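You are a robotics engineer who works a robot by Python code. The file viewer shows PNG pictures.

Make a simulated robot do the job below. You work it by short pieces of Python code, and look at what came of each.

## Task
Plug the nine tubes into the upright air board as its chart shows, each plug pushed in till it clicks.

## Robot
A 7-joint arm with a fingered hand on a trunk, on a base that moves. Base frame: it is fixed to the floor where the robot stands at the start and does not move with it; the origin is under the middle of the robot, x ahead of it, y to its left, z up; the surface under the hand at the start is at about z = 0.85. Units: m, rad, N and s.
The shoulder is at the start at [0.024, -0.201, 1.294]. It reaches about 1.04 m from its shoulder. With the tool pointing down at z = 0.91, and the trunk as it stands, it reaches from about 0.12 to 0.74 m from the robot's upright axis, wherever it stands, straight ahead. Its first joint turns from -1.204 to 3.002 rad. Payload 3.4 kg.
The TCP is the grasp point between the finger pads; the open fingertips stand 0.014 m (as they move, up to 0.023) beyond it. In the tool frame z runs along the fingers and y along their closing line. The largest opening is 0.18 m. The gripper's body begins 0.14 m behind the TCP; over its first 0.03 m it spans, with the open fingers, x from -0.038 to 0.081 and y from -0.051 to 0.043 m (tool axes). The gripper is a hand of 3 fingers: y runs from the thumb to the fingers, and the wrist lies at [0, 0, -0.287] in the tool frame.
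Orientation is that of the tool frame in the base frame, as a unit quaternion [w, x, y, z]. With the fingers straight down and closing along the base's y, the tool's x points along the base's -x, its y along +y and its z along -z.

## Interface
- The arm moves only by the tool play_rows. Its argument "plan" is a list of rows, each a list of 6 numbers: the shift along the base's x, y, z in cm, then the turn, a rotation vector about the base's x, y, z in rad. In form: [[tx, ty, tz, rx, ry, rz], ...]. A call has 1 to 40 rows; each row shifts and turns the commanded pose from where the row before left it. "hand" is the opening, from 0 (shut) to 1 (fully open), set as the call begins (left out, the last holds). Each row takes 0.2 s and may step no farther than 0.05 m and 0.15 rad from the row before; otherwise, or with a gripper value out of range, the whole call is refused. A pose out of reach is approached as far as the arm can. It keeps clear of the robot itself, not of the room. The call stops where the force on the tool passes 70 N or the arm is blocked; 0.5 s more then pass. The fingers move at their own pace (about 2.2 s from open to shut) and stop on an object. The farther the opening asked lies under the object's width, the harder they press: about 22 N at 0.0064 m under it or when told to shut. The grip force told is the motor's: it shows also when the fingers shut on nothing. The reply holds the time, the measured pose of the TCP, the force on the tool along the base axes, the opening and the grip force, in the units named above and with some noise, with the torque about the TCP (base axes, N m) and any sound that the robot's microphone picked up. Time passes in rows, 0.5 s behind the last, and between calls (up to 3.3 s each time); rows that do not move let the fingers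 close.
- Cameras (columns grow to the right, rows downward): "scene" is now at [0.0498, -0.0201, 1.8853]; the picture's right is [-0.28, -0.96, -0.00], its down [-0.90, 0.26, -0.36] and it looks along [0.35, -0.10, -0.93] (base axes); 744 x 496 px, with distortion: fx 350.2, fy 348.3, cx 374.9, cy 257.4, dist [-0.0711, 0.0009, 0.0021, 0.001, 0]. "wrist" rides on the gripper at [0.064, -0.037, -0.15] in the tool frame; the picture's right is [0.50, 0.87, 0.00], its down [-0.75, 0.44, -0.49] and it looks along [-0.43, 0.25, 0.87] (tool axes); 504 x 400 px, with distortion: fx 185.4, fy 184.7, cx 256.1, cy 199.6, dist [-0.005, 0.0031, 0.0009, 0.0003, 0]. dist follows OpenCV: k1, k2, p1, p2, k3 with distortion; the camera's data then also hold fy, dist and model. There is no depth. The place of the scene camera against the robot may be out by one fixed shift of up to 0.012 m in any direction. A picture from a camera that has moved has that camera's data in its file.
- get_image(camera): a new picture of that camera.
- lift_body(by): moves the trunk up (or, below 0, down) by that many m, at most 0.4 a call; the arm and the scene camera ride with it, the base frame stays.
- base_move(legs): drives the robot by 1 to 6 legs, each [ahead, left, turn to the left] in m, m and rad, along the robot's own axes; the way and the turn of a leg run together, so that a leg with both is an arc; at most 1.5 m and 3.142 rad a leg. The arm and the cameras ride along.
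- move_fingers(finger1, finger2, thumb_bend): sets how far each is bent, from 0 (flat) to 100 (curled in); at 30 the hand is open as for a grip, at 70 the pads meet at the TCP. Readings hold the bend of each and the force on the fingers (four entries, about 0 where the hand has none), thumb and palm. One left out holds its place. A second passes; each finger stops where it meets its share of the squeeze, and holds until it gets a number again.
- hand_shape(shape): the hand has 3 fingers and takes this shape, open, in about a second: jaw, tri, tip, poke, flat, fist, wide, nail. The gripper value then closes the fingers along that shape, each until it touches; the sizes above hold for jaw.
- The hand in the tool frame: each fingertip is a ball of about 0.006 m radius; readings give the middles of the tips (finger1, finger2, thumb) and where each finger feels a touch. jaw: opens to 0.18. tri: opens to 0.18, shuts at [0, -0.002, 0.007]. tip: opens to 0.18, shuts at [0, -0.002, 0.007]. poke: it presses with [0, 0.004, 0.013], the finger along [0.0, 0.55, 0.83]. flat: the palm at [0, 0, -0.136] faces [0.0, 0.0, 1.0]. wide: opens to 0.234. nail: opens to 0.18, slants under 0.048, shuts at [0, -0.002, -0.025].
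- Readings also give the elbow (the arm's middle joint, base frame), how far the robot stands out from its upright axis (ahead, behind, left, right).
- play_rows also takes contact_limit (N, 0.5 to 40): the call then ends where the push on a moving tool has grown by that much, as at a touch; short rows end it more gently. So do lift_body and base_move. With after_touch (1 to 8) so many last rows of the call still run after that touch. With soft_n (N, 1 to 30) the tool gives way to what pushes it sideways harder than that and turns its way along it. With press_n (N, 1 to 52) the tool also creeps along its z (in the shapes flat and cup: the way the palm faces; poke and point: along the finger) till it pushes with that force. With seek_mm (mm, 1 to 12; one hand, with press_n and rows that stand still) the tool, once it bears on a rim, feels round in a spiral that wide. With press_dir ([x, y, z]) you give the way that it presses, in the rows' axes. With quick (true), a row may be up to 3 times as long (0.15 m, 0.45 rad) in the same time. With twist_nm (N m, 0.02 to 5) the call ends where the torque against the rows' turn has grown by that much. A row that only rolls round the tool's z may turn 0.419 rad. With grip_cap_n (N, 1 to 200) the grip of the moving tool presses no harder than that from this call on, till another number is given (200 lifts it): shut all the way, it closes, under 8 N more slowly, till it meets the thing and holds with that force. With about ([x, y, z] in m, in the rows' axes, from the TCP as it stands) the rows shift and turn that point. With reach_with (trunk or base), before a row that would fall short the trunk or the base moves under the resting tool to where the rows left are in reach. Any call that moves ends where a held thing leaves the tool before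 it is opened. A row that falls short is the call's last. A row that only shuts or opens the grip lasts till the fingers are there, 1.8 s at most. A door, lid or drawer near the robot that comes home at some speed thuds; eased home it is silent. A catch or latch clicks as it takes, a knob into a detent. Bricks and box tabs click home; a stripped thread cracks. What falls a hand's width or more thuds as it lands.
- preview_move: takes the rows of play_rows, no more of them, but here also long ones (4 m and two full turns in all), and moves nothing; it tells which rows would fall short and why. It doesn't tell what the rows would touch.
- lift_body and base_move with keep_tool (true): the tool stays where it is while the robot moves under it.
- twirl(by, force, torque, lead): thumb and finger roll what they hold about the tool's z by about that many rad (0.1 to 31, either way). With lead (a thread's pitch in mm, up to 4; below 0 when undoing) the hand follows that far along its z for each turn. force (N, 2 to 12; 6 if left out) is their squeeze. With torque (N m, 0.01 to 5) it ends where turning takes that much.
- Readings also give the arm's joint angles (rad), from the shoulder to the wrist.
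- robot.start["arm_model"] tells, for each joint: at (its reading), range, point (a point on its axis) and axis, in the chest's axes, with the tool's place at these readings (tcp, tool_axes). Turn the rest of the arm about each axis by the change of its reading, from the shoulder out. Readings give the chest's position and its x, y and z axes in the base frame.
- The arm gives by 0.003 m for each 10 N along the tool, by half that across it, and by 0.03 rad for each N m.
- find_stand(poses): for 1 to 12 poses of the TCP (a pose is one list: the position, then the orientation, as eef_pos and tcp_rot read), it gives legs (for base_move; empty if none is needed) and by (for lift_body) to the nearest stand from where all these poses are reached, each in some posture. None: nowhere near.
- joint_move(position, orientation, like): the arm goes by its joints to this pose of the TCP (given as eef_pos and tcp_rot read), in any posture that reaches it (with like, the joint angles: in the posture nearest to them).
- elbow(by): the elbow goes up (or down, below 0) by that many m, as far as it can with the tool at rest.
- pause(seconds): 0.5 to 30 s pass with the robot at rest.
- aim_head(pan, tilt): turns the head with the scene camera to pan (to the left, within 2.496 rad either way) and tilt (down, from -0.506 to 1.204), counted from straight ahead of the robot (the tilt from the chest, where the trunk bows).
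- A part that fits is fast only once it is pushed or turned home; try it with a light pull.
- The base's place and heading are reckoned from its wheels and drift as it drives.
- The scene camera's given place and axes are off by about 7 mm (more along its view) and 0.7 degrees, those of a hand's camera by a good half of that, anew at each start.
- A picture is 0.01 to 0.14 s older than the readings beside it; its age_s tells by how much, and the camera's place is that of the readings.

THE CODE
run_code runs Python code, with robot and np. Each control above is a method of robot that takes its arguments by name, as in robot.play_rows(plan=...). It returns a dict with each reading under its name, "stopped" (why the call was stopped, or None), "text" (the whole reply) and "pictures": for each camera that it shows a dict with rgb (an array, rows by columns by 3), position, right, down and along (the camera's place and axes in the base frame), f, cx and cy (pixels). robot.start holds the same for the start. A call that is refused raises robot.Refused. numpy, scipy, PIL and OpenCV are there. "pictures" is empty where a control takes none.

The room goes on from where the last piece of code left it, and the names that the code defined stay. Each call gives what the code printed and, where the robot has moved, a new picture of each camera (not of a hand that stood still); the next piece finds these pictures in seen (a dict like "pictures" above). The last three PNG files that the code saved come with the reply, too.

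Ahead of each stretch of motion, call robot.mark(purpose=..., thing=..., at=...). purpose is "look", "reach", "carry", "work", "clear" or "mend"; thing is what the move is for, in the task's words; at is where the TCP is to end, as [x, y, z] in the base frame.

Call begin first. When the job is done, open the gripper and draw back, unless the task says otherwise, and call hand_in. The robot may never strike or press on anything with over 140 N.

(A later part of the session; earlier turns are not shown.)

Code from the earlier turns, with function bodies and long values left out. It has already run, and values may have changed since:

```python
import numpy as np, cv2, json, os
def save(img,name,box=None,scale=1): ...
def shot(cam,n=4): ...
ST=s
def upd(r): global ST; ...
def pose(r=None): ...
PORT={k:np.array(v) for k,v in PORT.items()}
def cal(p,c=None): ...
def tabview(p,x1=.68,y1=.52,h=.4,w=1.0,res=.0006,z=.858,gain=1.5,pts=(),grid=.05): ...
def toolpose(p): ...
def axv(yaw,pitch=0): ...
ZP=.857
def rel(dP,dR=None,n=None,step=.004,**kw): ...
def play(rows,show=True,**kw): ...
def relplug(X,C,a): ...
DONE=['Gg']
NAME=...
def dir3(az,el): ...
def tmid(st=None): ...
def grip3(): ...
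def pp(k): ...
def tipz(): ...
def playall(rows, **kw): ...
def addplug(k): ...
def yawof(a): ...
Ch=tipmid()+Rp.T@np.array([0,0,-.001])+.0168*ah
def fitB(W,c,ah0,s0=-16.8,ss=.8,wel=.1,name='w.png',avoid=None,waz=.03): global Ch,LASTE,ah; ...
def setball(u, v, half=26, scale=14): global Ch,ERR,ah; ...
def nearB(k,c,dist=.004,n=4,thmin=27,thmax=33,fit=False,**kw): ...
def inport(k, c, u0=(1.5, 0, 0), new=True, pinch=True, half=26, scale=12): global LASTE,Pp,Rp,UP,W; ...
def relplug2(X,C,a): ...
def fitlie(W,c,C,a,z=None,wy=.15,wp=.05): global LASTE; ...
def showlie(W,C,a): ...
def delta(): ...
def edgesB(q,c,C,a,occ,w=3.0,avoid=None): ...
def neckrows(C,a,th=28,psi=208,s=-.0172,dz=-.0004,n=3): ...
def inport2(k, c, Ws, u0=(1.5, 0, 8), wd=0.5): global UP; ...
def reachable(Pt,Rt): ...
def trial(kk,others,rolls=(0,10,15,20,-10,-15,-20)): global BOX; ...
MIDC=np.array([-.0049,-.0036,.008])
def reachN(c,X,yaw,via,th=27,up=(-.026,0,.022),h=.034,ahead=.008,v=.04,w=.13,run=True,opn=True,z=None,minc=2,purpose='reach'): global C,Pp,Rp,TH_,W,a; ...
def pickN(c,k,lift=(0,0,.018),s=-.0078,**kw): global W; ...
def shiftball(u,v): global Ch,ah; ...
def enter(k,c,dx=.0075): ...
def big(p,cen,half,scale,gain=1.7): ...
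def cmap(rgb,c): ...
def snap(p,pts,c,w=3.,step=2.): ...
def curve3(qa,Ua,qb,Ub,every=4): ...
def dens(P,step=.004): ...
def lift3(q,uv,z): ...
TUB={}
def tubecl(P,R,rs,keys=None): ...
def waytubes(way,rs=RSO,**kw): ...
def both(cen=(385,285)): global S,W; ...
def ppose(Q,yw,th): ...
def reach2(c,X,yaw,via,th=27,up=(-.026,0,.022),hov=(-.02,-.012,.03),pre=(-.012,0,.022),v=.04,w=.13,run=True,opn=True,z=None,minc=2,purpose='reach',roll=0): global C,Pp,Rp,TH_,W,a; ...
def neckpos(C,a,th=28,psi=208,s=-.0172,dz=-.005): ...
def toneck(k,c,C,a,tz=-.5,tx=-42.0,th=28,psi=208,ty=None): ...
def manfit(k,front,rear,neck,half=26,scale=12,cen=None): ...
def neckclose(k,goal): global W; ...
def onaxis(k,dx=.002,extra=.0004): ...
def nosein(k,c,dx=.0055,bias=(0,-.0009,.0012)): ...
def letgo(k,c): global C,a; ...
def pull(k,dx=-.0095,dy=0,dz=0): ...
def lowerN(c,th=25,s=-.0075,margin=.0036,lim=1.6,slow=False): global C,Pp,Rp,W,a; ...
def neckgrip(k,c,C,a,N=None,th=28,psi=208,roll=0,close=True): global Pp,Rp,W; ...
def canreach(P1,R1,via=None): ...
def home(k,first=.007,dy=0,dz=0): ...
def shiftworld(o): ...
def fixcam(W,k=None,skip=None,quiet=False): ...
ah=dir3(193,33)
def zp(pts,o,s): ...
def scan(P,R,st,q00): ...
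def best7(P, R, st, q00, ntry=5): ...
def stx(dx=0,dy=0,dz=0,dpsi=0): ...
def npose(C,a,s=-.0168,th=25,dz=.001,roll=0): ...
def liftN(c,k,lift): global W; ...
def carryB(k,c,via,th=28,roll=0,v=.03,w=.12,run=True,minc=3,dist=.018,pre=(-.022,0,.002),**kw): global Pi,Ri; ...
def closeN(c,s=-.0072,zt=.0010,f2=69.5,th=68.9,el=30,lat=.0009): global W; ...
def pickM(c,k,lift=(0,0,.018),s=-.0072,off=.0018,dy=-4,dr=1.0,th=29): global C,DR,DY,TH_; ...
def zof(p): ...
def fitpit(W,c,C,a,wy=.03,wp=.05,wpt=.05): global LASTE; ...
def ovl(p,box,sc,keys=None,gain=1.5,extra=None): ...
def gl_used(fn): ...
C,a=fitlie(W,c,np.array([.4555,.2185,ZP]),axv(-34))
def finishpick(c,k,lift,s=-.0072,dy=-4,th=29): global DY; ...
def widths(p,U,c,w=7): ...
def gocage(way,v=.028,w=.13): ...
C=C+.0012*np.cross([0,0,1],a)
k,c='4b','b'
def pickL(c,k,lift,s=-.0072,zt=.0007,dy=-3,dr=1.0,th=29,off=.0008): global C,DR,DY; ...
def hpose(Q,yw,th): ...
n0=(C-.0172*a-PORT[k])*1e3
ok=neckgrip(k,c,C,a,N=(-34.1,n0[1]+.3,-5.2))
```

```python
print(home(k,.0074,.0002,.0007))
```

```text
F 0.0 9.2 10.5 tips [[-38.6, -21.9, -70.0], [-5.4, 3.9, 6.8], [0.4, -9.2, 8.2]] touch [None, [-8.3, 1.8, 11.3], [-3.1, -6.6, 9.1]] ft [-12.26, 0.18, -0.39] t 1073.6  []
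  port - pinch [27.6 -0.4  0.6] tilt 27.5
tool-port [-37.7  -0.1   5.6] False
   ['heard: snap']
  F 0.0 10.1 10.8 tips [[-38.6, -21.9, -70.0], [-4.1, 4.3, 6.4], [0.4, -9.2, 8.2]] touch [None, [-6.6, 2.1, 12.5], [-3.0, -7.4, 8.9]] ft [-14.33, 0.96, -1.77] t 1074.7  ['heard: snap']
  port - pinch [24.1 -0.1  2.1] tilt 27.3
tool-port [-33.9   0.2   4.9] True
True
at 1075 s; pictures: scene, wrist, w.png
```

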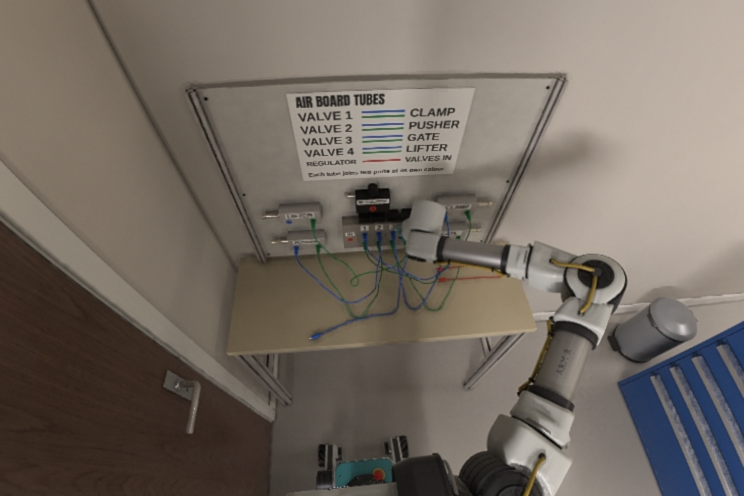

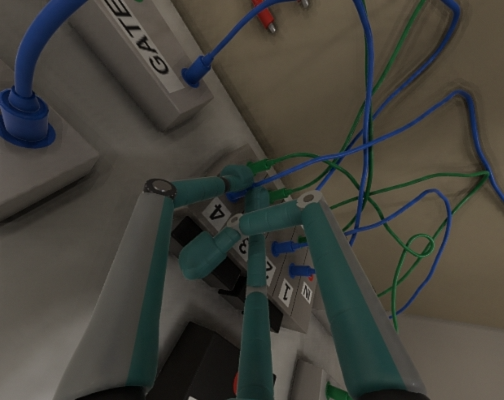

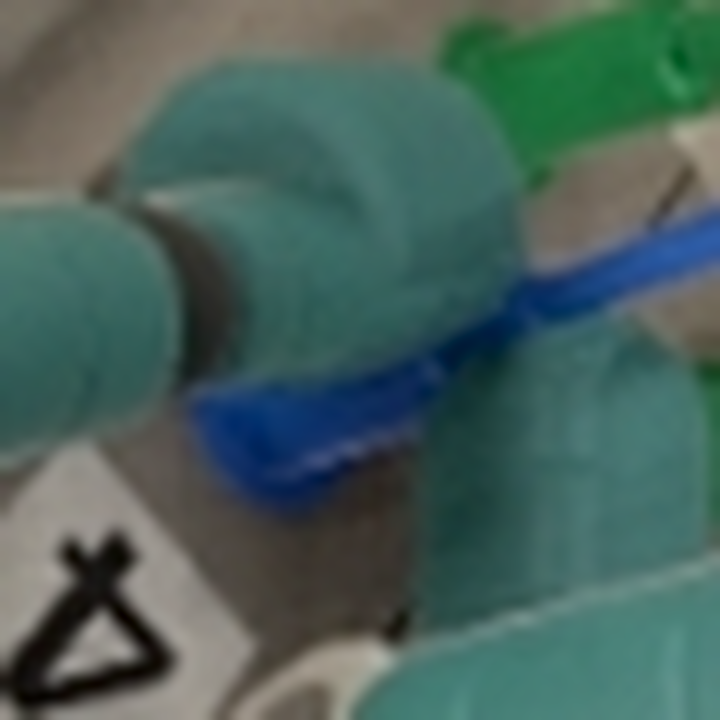

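```python
pull(k,-.0115,-.0003,-.0012)
S=shot('scene',8);save(tabview(cal(S),x1=.62,y1=.40,h=.36,w=.56,res=.0005),'t.png')
```

```text
F 0.0 0.9 1.9 tips [[-38.6, -21.9, -70.0], [-9.0, 8.4, 8.0], [-0.8, -1.1, 4.5]] touch [None, [-8.3, 4.8, 7.5], [-3.9, 1.2, 7.0]] ft [1.46, -0.12, -0.84] t 1076.1  []
[2.6, -0.3, 0.2]
  port - pinch [31.  -3.3 -0.7] tilt 27.8
[-37.9  -2.2   5.2]
at 1076 s; pictures: scene, wrist, w.png, t.png
```

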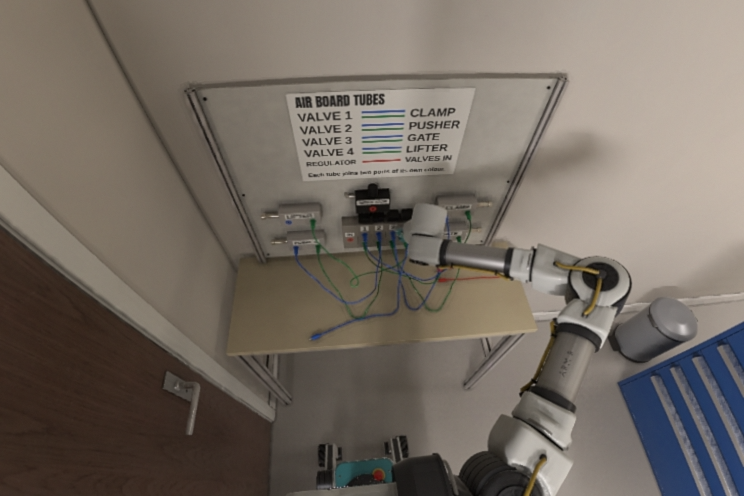

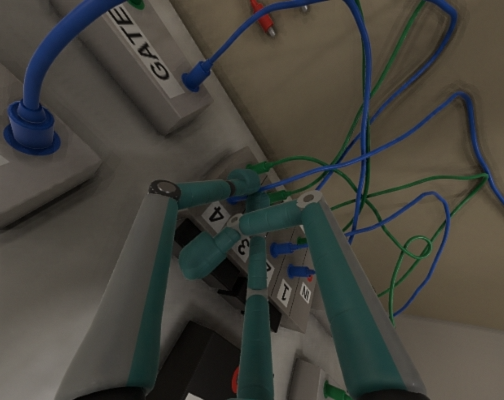

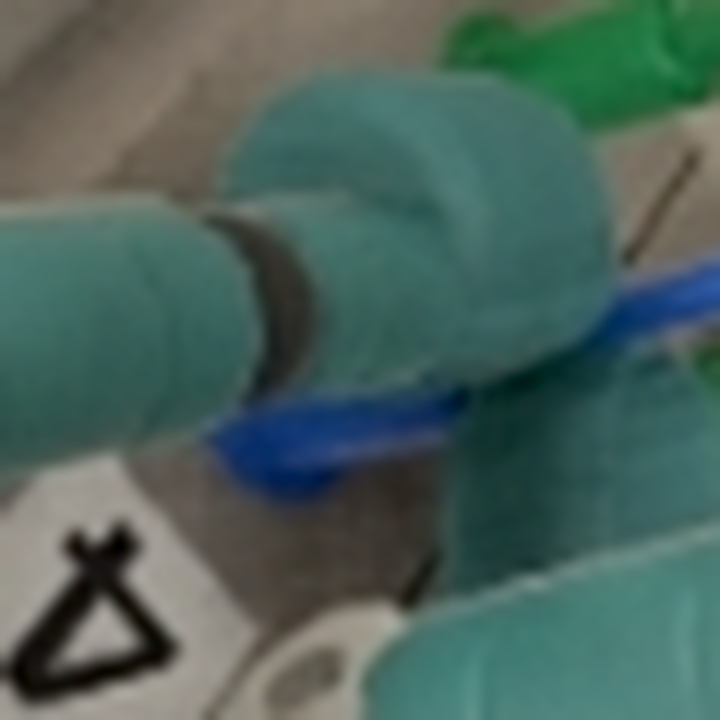

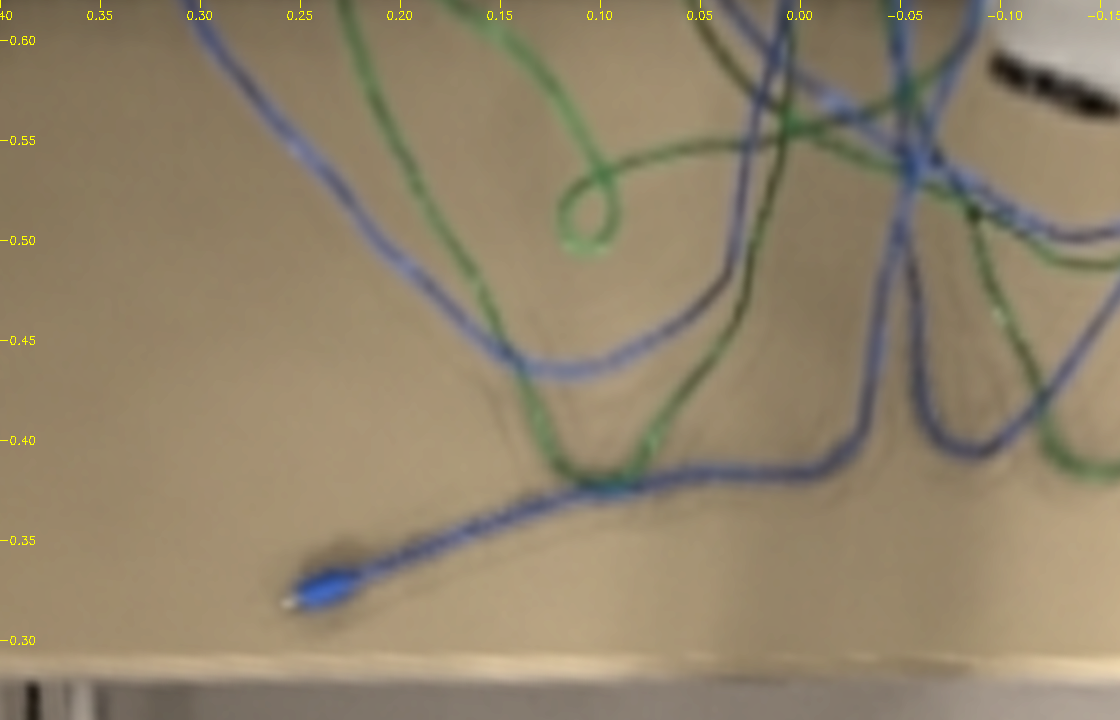

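```python
DONE.append(k);addplug(k);print(DONE,len(DONE))
TUB['FB']=dens(np.array([(.556,-.071,1.023),(.52,-.062,1.015),(.48,-.045,.985),(.44,-.032,.935),(.40,-.028,.89),(.378,-.015,.87),(.378,.04,.86),(.375,.10,.857),(.35,.17,.854),(.333,.215,.856)]))
k,c='Lb','b'
reach2(c,(.325,.237),109,[((.46,-.055,1.09),.1),((.375,.05,1.06),.5),((.345,.15,.97),.9)],th=29,hov=(-.022,-.006,.026),pre=(-.02,0,.025),up=(-.026,0,.026),v=.045,run=False)
```

```text
['Gg', '3g', '2g', 'Pg', 'Gb', '3b', 'Lg', '4g', 'Pb', 'Cg', '1g', '1b', 'Cb', '2b', '4b'] 15
  way: 20 rows, least clearance p3b 20.9 #23 at row 0 | every row is in reach
  tubes {'FB': (6.8, 21, 0)}
  at hover t1b 77.2 #72 at pick t1g 92.6 #72 {'LGl': (18.7, 72), 'FB': (18.0, 42)}
NOT RUN
at 1076 s; pictures: scene, wrist
```

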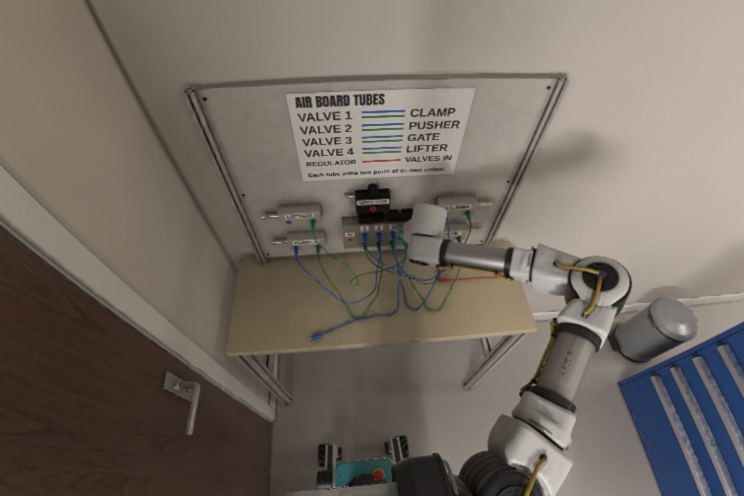

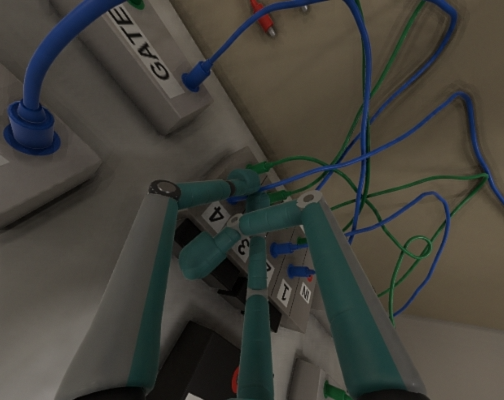

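```python
reach2(c,(.325,.237),109,[((.46,-.055,1.09),.1),((.375,.05,1.06),.5),((.345,.15,.97),.9)],th=29,hov=(-.022,-.006,.026),pre=(-.02,0,.025),up=(-.022,0,.03),v=.045)
print(C,yawof(a))
```

```text
way: 20 rows, least clearance p3b 21.7 #22 at row 0 | every row is in reach
  tubes {'FB': (8.5, 21, 0)}
  at hover t1b 77.2 #72 at pick t1g 92.6 #72 {'LGl': (18.7, 72), 'FB': (18.0, 42)}
  F 0.1 0.0 0.0 tips [[-38.6, -21.9, -70.0], [-16.6, 10.3, 7.1], [0.4, -19.8, 7.4]] touch [None, None, None] ft [0.71, -0.1, 0.27] t 1077.1  []
  F 0.0 0.0 0.0 tips [[-38.6, -21.9, -70.0], [-16.5, 9.4, 6.2], [0.4, -19.8, 7.4]] touch [None, None, None] ft [0.1, 0.4, -0.5] t 1081.7  []
[1.593, 0.457, -1.934, 1.833, 1.813, -0.799, -2.731]
lying [327.9 239.4 108.6] n 62 rms 0.20
[0.3279 0.2394 0.857 ] 108.56546919142018
at 1082 s; pictures: scene, wrist, w.png
```

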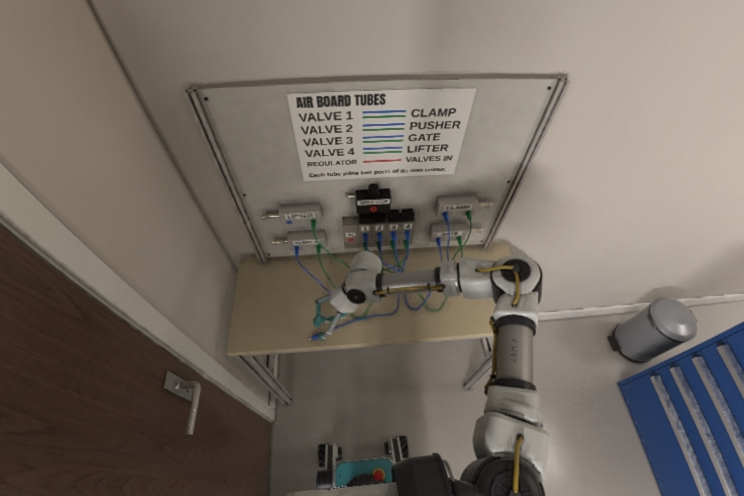

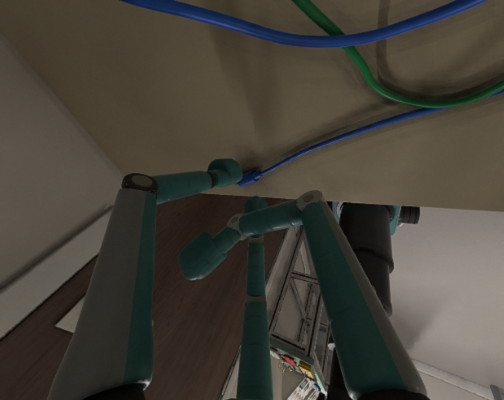

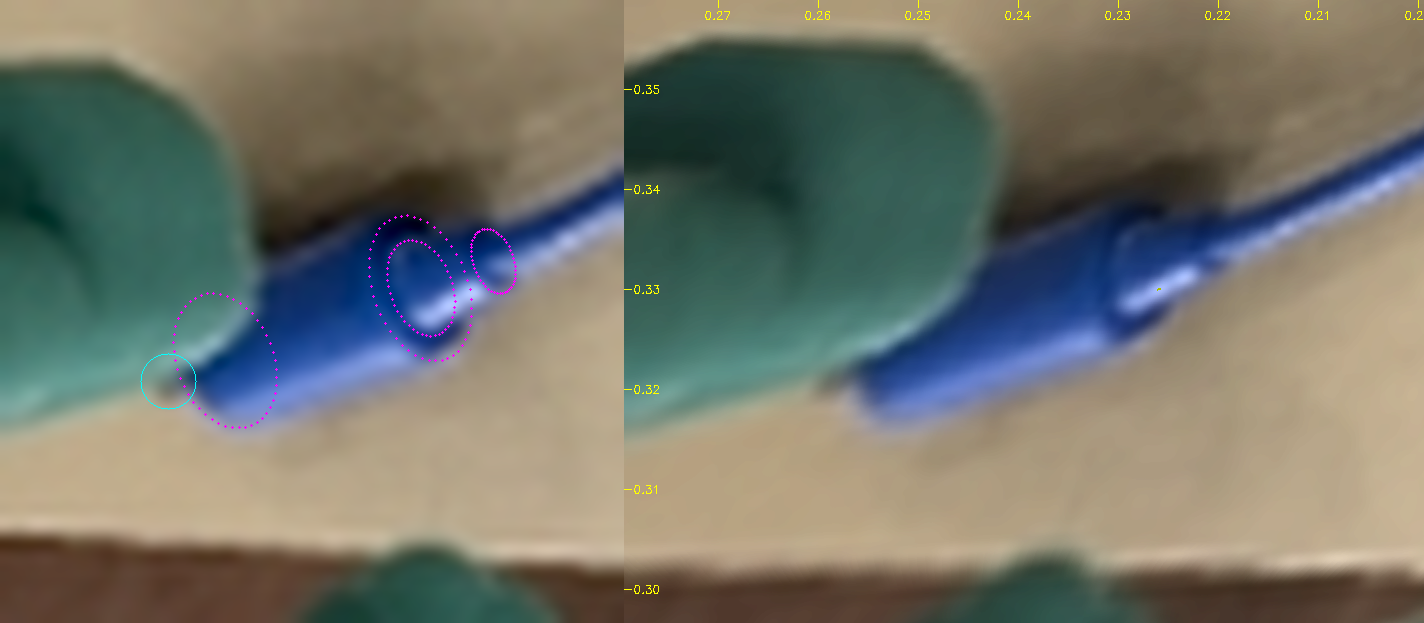

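```python
print(pickL(c,k,(-.004,0,.018)))
```

```text
move [ -9.   14.2 -24.7] [-0.4  0.9 -3.2] t1g 93.2 #72
  F 0.0 0.0 1.2 tips [[-38.6, -21.9, -70.0], [-16.5, 9.4, 6.2], [0.7, -19.1, 7.3]] touch [None, None, [4.6, -21.7, 14.0]] ft [0.4, -0.1, 1.8] t 1085.2 stopped in row 8: the force on the tool changed by as much as was asked; the commanded pose now lies on the row's line, as far along as the tool got []
  tip heights (eef) [92.4  9.6  7. ]
  touch z corr 1.0
lying [327.6 239.6 108.9] n 58 rms 0.31
  tips rel plug [[-3.9, 16.2, 3.5], [-7.2, -16.8, 0.9]] closed mid [-7.8, -0.4, -0.5]
  shift [-1.4  0.1  1.6]
  F 0.1 9.3 7.7 tips [[-38.6, -21.9, -70.0], [-8.9, 7.4, 9.3], [-0.3, -10.8, 7.5]] touch [None, [-7.2, 5.6, 11.5], [-1.4, -7.8, 8.2]] ft [-0.36, 0.08, 1.48] t 1087.0  []
  tip heights (eef) [95.3  6.9  8.4]
[100.0, 68.0, 68.0]
inhand az 206.2 el 28.6 pinch at [-6.   1.3  0.3] ball [-23.9 -12.2  22.5] n 38 rms 0.24
  contact offset: forward 0.2 down 1.5 | tips apart 20.2 touches apart 15.0
  F 0.1 8.1 8.2 tips [[-38.6, -21.9, -70.0], [-7.0, 7.9, 9.1], [0.0, -10.4, 6.4]] touch [None, [-5.1, 4.9, 9.3], [-0.7, -6.1, 8.2]] ft [1.1, 0.3, -0.3] t 1088.3  []
inhand az 200.5 el 30.5 pinch at [-5.7  1.1  0.4] ball [-22.9  -9.3  22. ] n 38 rms 0.23
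  contact offset: forward -0.2 down 1.3 | tips apart 19.8 touches apart 11.9
True
at 1088 s; pictures: scene, wrist, w.png
```

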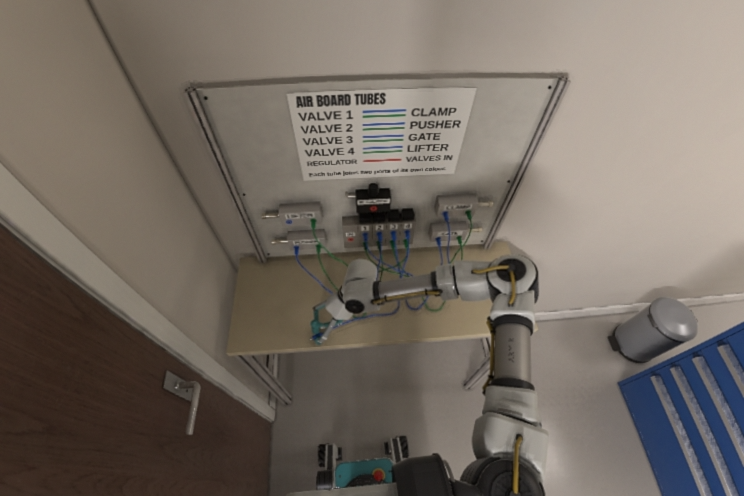

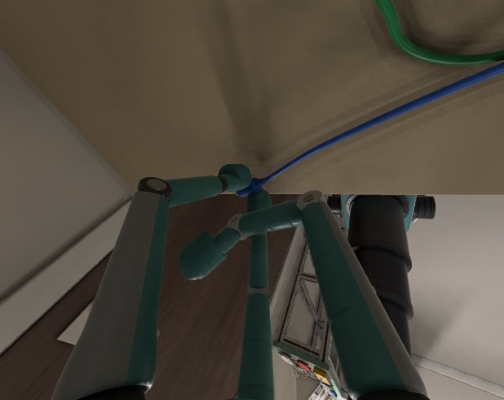

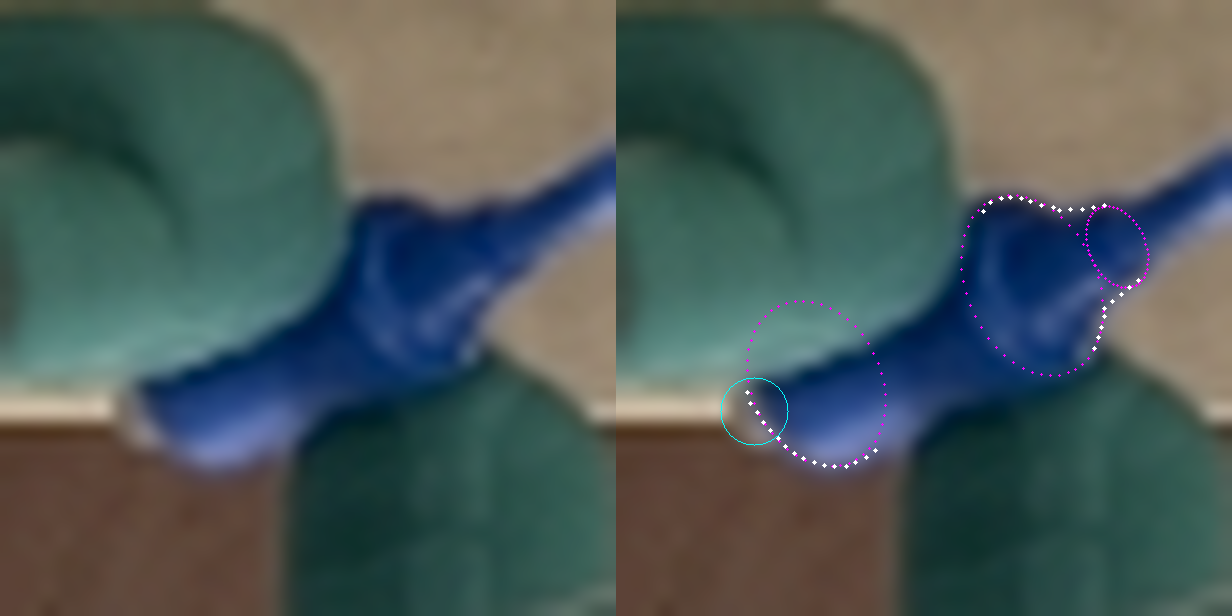

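```python
robot.mark(purpose='mend',thing='grip the blue plug deeper',at=(pose()[0]+[0,0,-.018]).round(3).tolist())
playall(rel([0,0,-.008],n=1)+rel([0,0,-.0065],n=1)+rel([0,0,-.0032],n=1));grip3();tipz()
upd(robot.move_fingers(finger2=66.2,thumb_bend=65.8));grip3();tipz()
W=shot('wrist',6);Pp,Rp=toolpose(W);C0=Pp+Rp@Ch;a0=Rp@ah;C,a=fitlie(W,c,np.array([C0[0],C0[1],ZP]),axv(yawof(a0)));f=np.array(ST['fingertips'])
print('  tips rel plug',relplug(Pp+f[1:]@Rp.T,C,a).tolist(),'closed mid',relplug(Pp+Rp@MIDC,C,a).tolist(),'az',yawof(a@Rp)%360);showlie(W,C,a)
```

```text
F 0.0 2.8 2.9 tips [[-38.6, -21.9, -70.0], [-10.3, 5.6, 7.4], [0.1, -13.8, 7.8]] touch [None, [-7.3, 2.2, 9.5], [-1.9, -9.9, 7.5]] ft [-0.5, -1.3, 1.4] t 1089.5  []
  tip heights (eef) [94.4  8.6  7.7]
  F 0.0 0.0 0.1 tips [[-38.6, -21.9, -70.0], [-13.9, 6.5, 7.2], [0.2, -19.7, 7.3]] touch [None, None, None] ft [0.25, -0.33, 0.32] t 1090.7  []
  tip heights (eef) [94.2 10.   9.1]
lying [328.  236.8 108.9] n 65 rms 0.26
  tips rel plug [[0.1, 17.5, 2.6], [-1.9, -12.1, 1.8]] closed mid [-3.2, 4.6, 0.1] az 203.6461619859268
at 1091 s; pictures: scene, wrist, w.png
```

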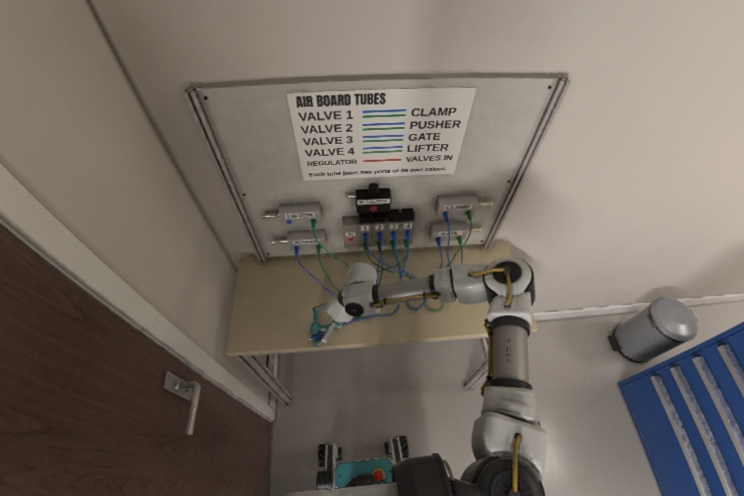

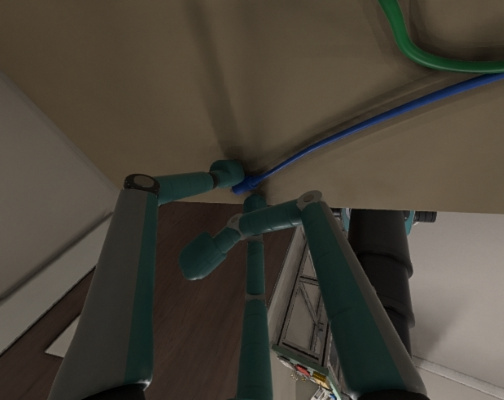

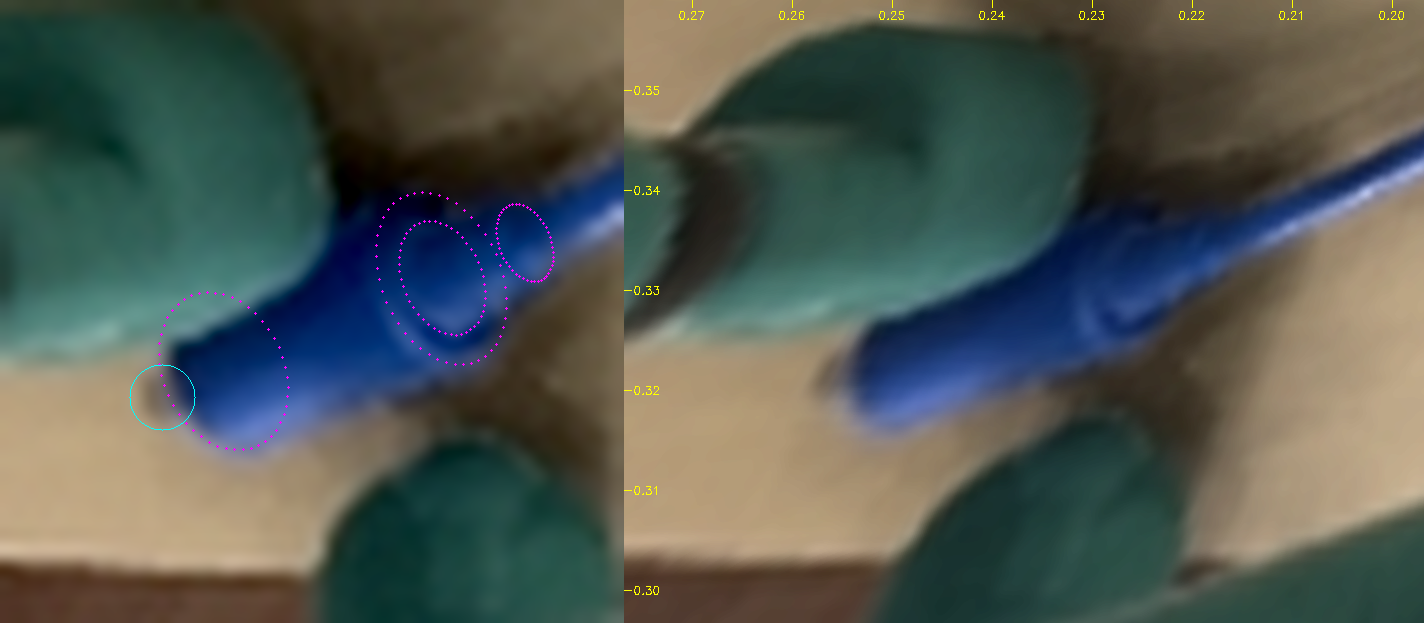

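```python
l_=np.cross([0,0,1],a);dP=-.003*a-.0031*l_+np.array([0,0,-.0011])
play(rel(dP*[.7,.7,.2],n=1)+rel(dP*[.3,.3,.8],n=1),show=False);grip3();tipz()
upd(robot.move_fingers(finger2=69.5,thumb_bend=68.9));grip3();tipz();print(ST['bend'])
W=shot('wrist',6)
if tmid() is not None: fitB(W,c,dir3(204,29),s0=-7,ss=.25,wel=.1);delta()
```

```text
F 0.0 0.0 0.0 tips [[-38.6, -21.9, -70.0], [-13.9, 6.5, 7.2], [0.1, -17.4, 6.7]] touch [None, None, None] ft [0.1, 0.3, 0.0] t 1091.4  []
  tip heights (eef) [93.6  9.4  8.6]
  F 0.0 12.3 7.4 tips [[-38.6, -21.9, -70.0], [-9.9, 6.7, 9.0], [0.6, -12.0, 6.9]] touch [None, [-7.1, 4.4, 12.3], [-1.6, -7.7, 7.0]] ft [-0.6, -0.13, 3.35] t 1092.8  []
  tip heights (eef) [93.6  6.1  7.1]
[100.0, 67.0, 67.0]
inhand az 213.9 el 27.8 pinch at [-6.9  1.2  0.2] ball [-23.2 -15.8  22.3] n 38 rms 0.20
  contact offset: forward 0.1 down 1.9 | tips apart 21.5 touches apart 14.3
at 1093 s; pictures: scene, wrist, w.png
```

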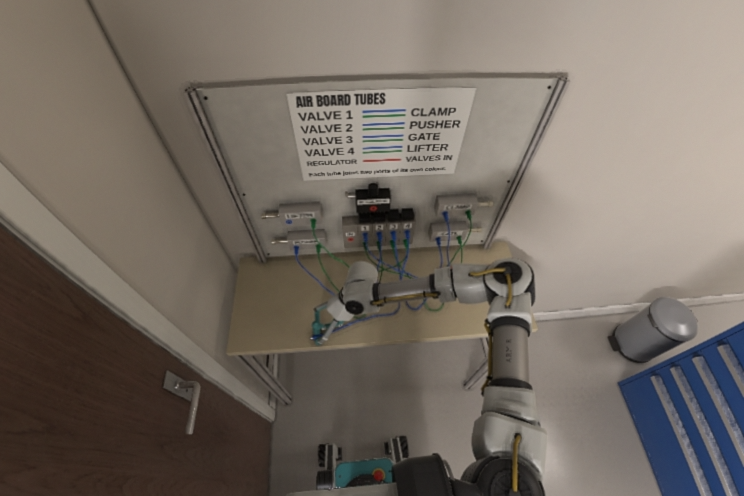

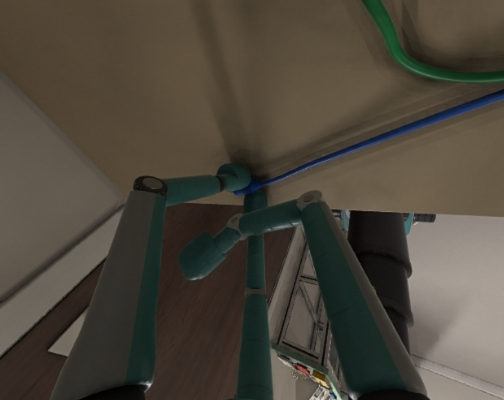

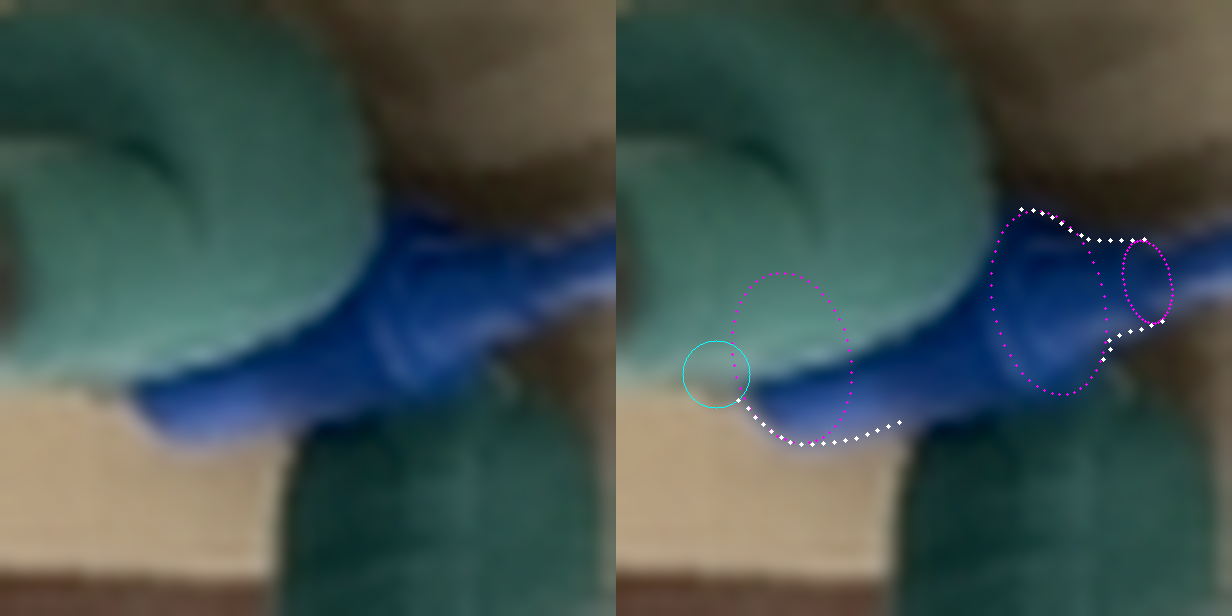

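```python
liftN(c,k,(-.004,0,.018))
```

```text
F 0.1 8.2 8.5 tips [[-38.6, -21.9, -70.0], [-9.1, 5.7, 8.9], [-0.2, -12.0, 6.4]] touch [None, [-7.3, 1.9, 9.1], [-1.2, -9.0, 7.1]] ft [0.1, -0.4, -0.5] t 1094.2  []
inhand az 209.9 el 31.6 pinch at [-5.8  0.8  0.4] ball [-22.6 -15.   21.8] n 36 rms 0.25
  contact offset: forward 0.1 down 0.5 | tips apart 20.0 touches apart 12.6
at 1094 s; pictures: scene, wrist, w.png
```

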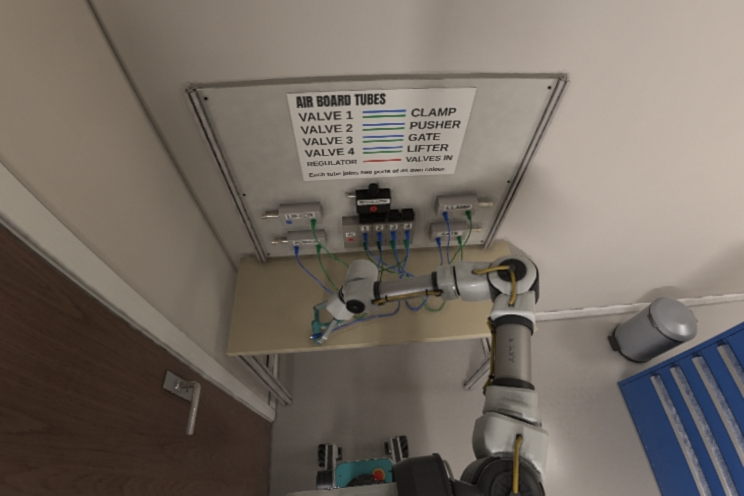

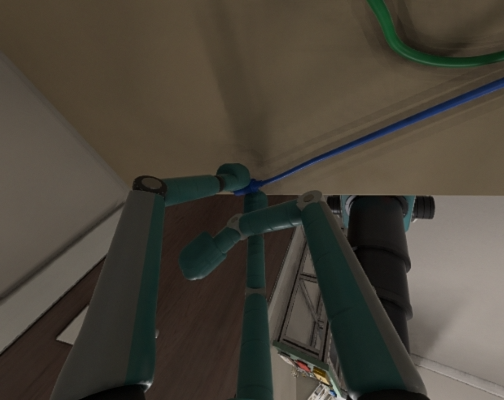

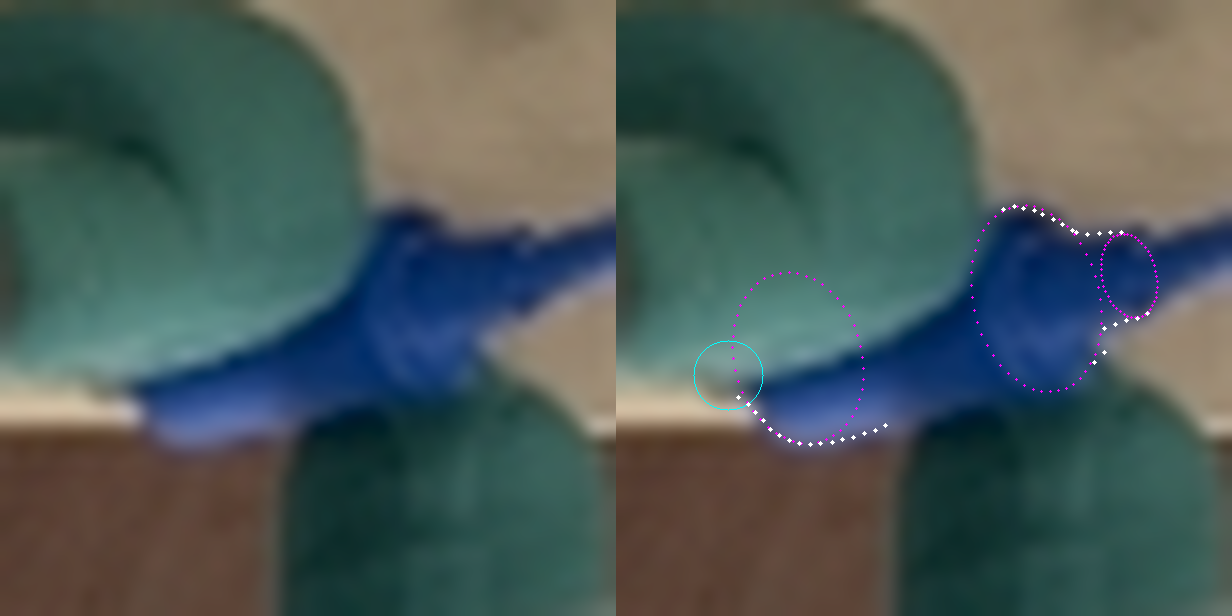

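```python
FBm=TUB.pop('FB')
via=[((.305,.23,.93),.03),((.308,.228,1.03),.18),((.36,.25,1.12),.48),((.45,.28,1.142),.82)]
carryB(k,c,via,th=28,roll=0,s0=-6,ss=.4,wel=.08,waz=.05,dist=.012,pre=(-.02,0,.008),v=.03,w=.12)
```

```text
way: 21 rows, least clearance L 29.4 #42 at row 20 | every row is in reach
  tubes {}
at hole L 16.8 #42 home L 6.8 #42 sight [ 0.71  0.31 -0.63] [0.544 0.285 1.117]
  F 0.0 8.1 8.3 tips [[-38.6, -21.9, -70.0], [-9.1, 5.7, 8.9], [-0.2, -12.0, 6.4]] touch [None, [-7.0, 1.8, 9.0], [-0.6, -9.2, 6.2]] ft [-0.4, 0.0, 0.2] t 1099.2  []
[2.018, -0.056, -1.995, 1.421, 1.567, -1.143, -0.599]
portfit n 33 r 9.29 rms 0.12
fixcam ['Lg', 'Pb', 'Pg', 'Lb'] [-0.95  1.9   0.55  0.06  0.01  0.17] res px 0.17
inhand az 207.8 el 31.4 pinch at [-5.5  1.1  0.4] ball [-22.2 -14.6  21.1] n 28 rms 0.28
ball-port [-16.   -3.    5.3] plug yaw 1.9 pitch -3.2
at 1099 s; pictures: scene, wrist, w.png
```

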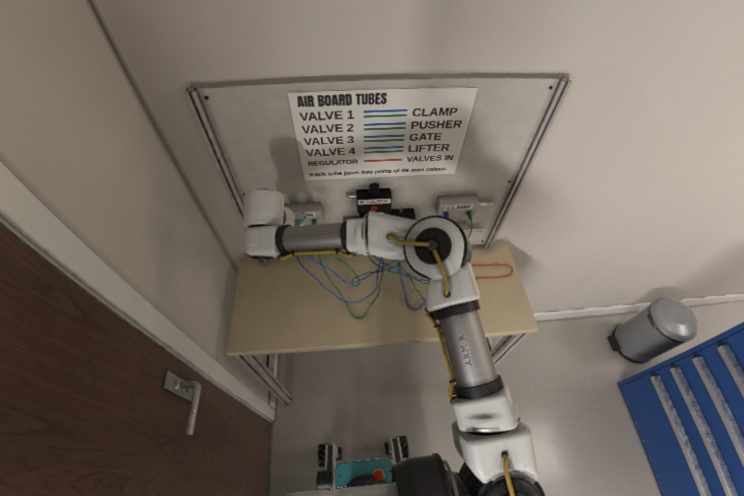

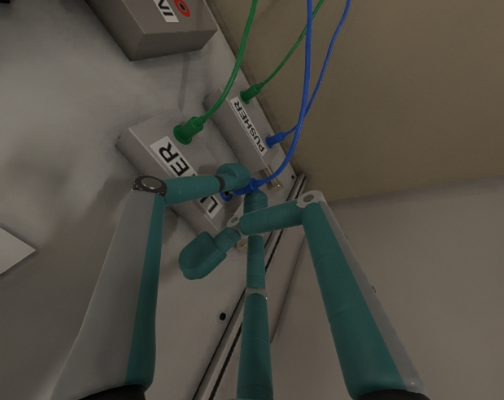

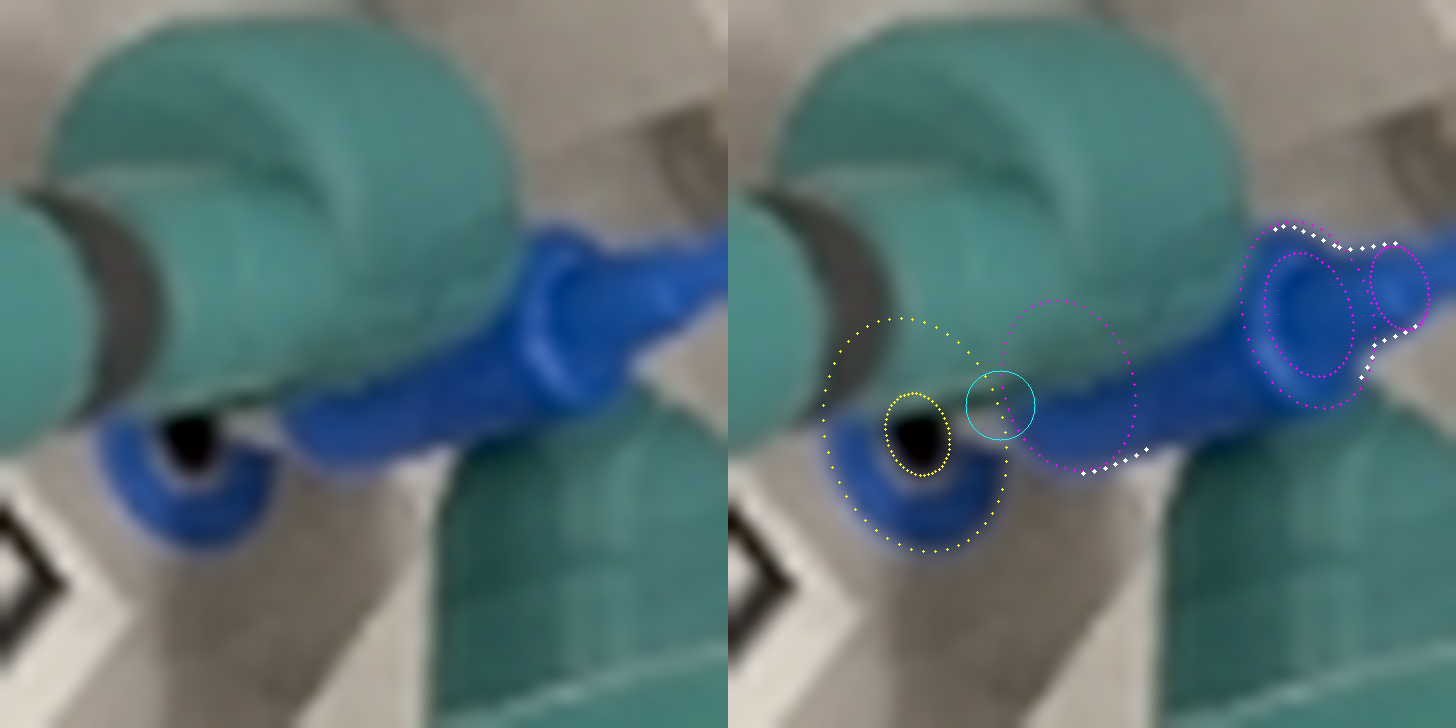

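```python
setball(265,409);nearB(k,c,thmin=27,thmax=33,n=4);pp(k)
```

```text
setball: shift [-0.4 -0.4 -0.2] ball-port [-15.6  -3.2   5.7] yaw 1.7 pitch -2.2
move [10.9  3.  -4.6] tilt 30.4 clear 5 mm in L 13.4 #21
  F 0.0 8.2 8.3 tips [[-38.6, -21.9, -70.0], [-9.1, 5.7, 8.9], [-0.2, -12.0, 6.4]] touch [None, [-7.1, 2.1, 9.5], [-1.1, -8.9, 7.0]] ft [0.8, 0.4, -0.3] t 1100.3  []
portfit n 32 r 9.35 rms 0.32
fixcam ['Lg', 'Pb', 'Pg', 'Lb'] [-1.51  1.34  0.3   0.07  0.08  0.13] res px 0.19
ball-port [-4.6 -1.4  2. ] plug yaw -0.1 pitch -0.3
  port - pinch [29.8 -0.1 -2.1] tilt 30.1
at 1100 s; pictures: scene, wrist, w.png
```

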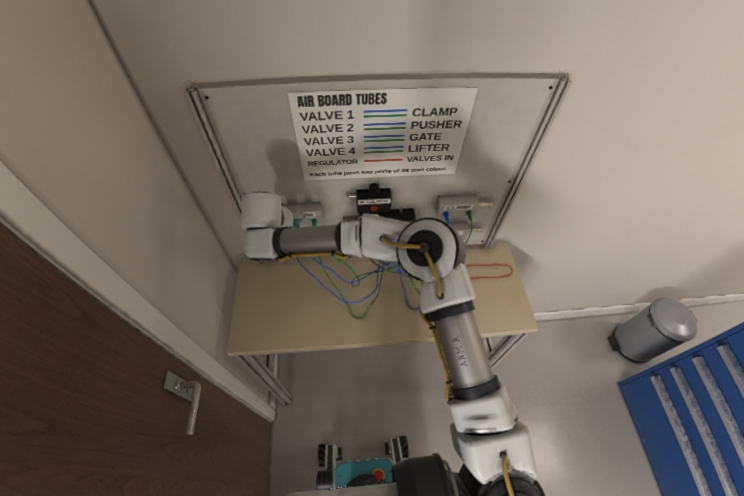

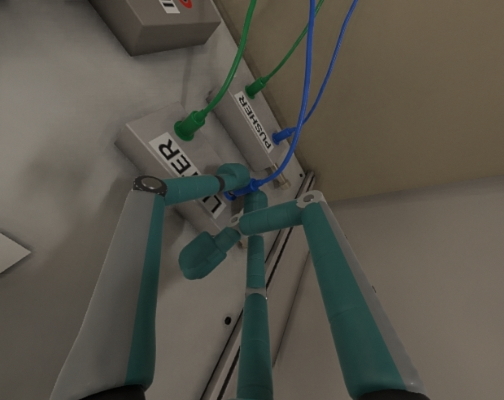

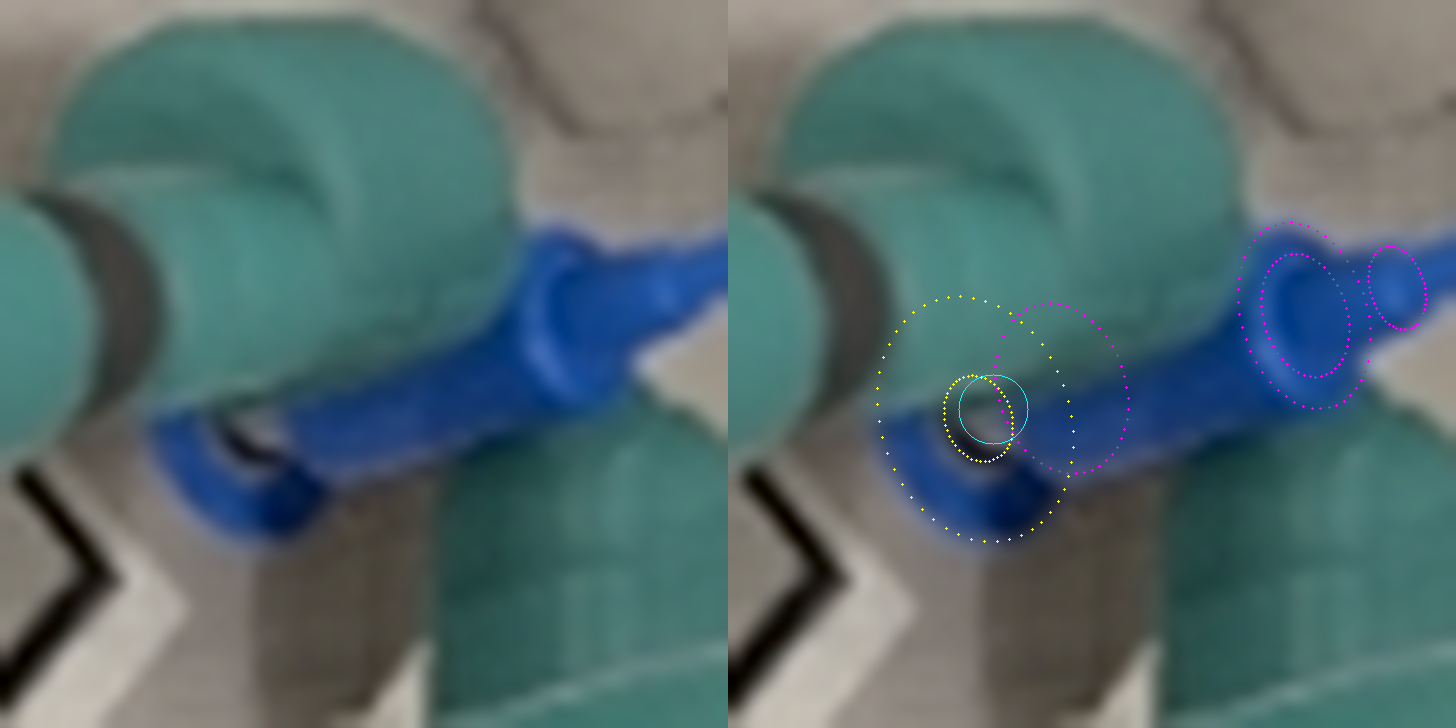

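```python
nosein(k,c,dx=.0055,bias=(0,-.0006,.0008))
```

```text
nose in [ 3.   1.4 -2. ]
  F 0.0 8.6 9.5 tips [[-38.6, -21.9, -70.0], [-9.0, 5.3, 9.4], [-0.2, -12.0, 6.4]] touch [None, [-6.1, 3.2, 9.1], [-1.8, -8.3, 6.5]] ft [-3.99, -0.63, 0.05] t 1101.9  []
  contact offset: forward -0.9 down 0.4 | tips apart 19.6 touches apart 12.5
in port: dep 0.4 yaw 0.1 pitch -2.0 n 25 tips rel [[-2.6, 11.1, -0.7], [-4.0, -8.2, 2.3]] pinch [-4.2, 1.8, 0.4]
  port - pinch [23.2 -1.8 -1.2] tilt 30.0
at 1102 s; pictures: scene, wrist, w.png
```

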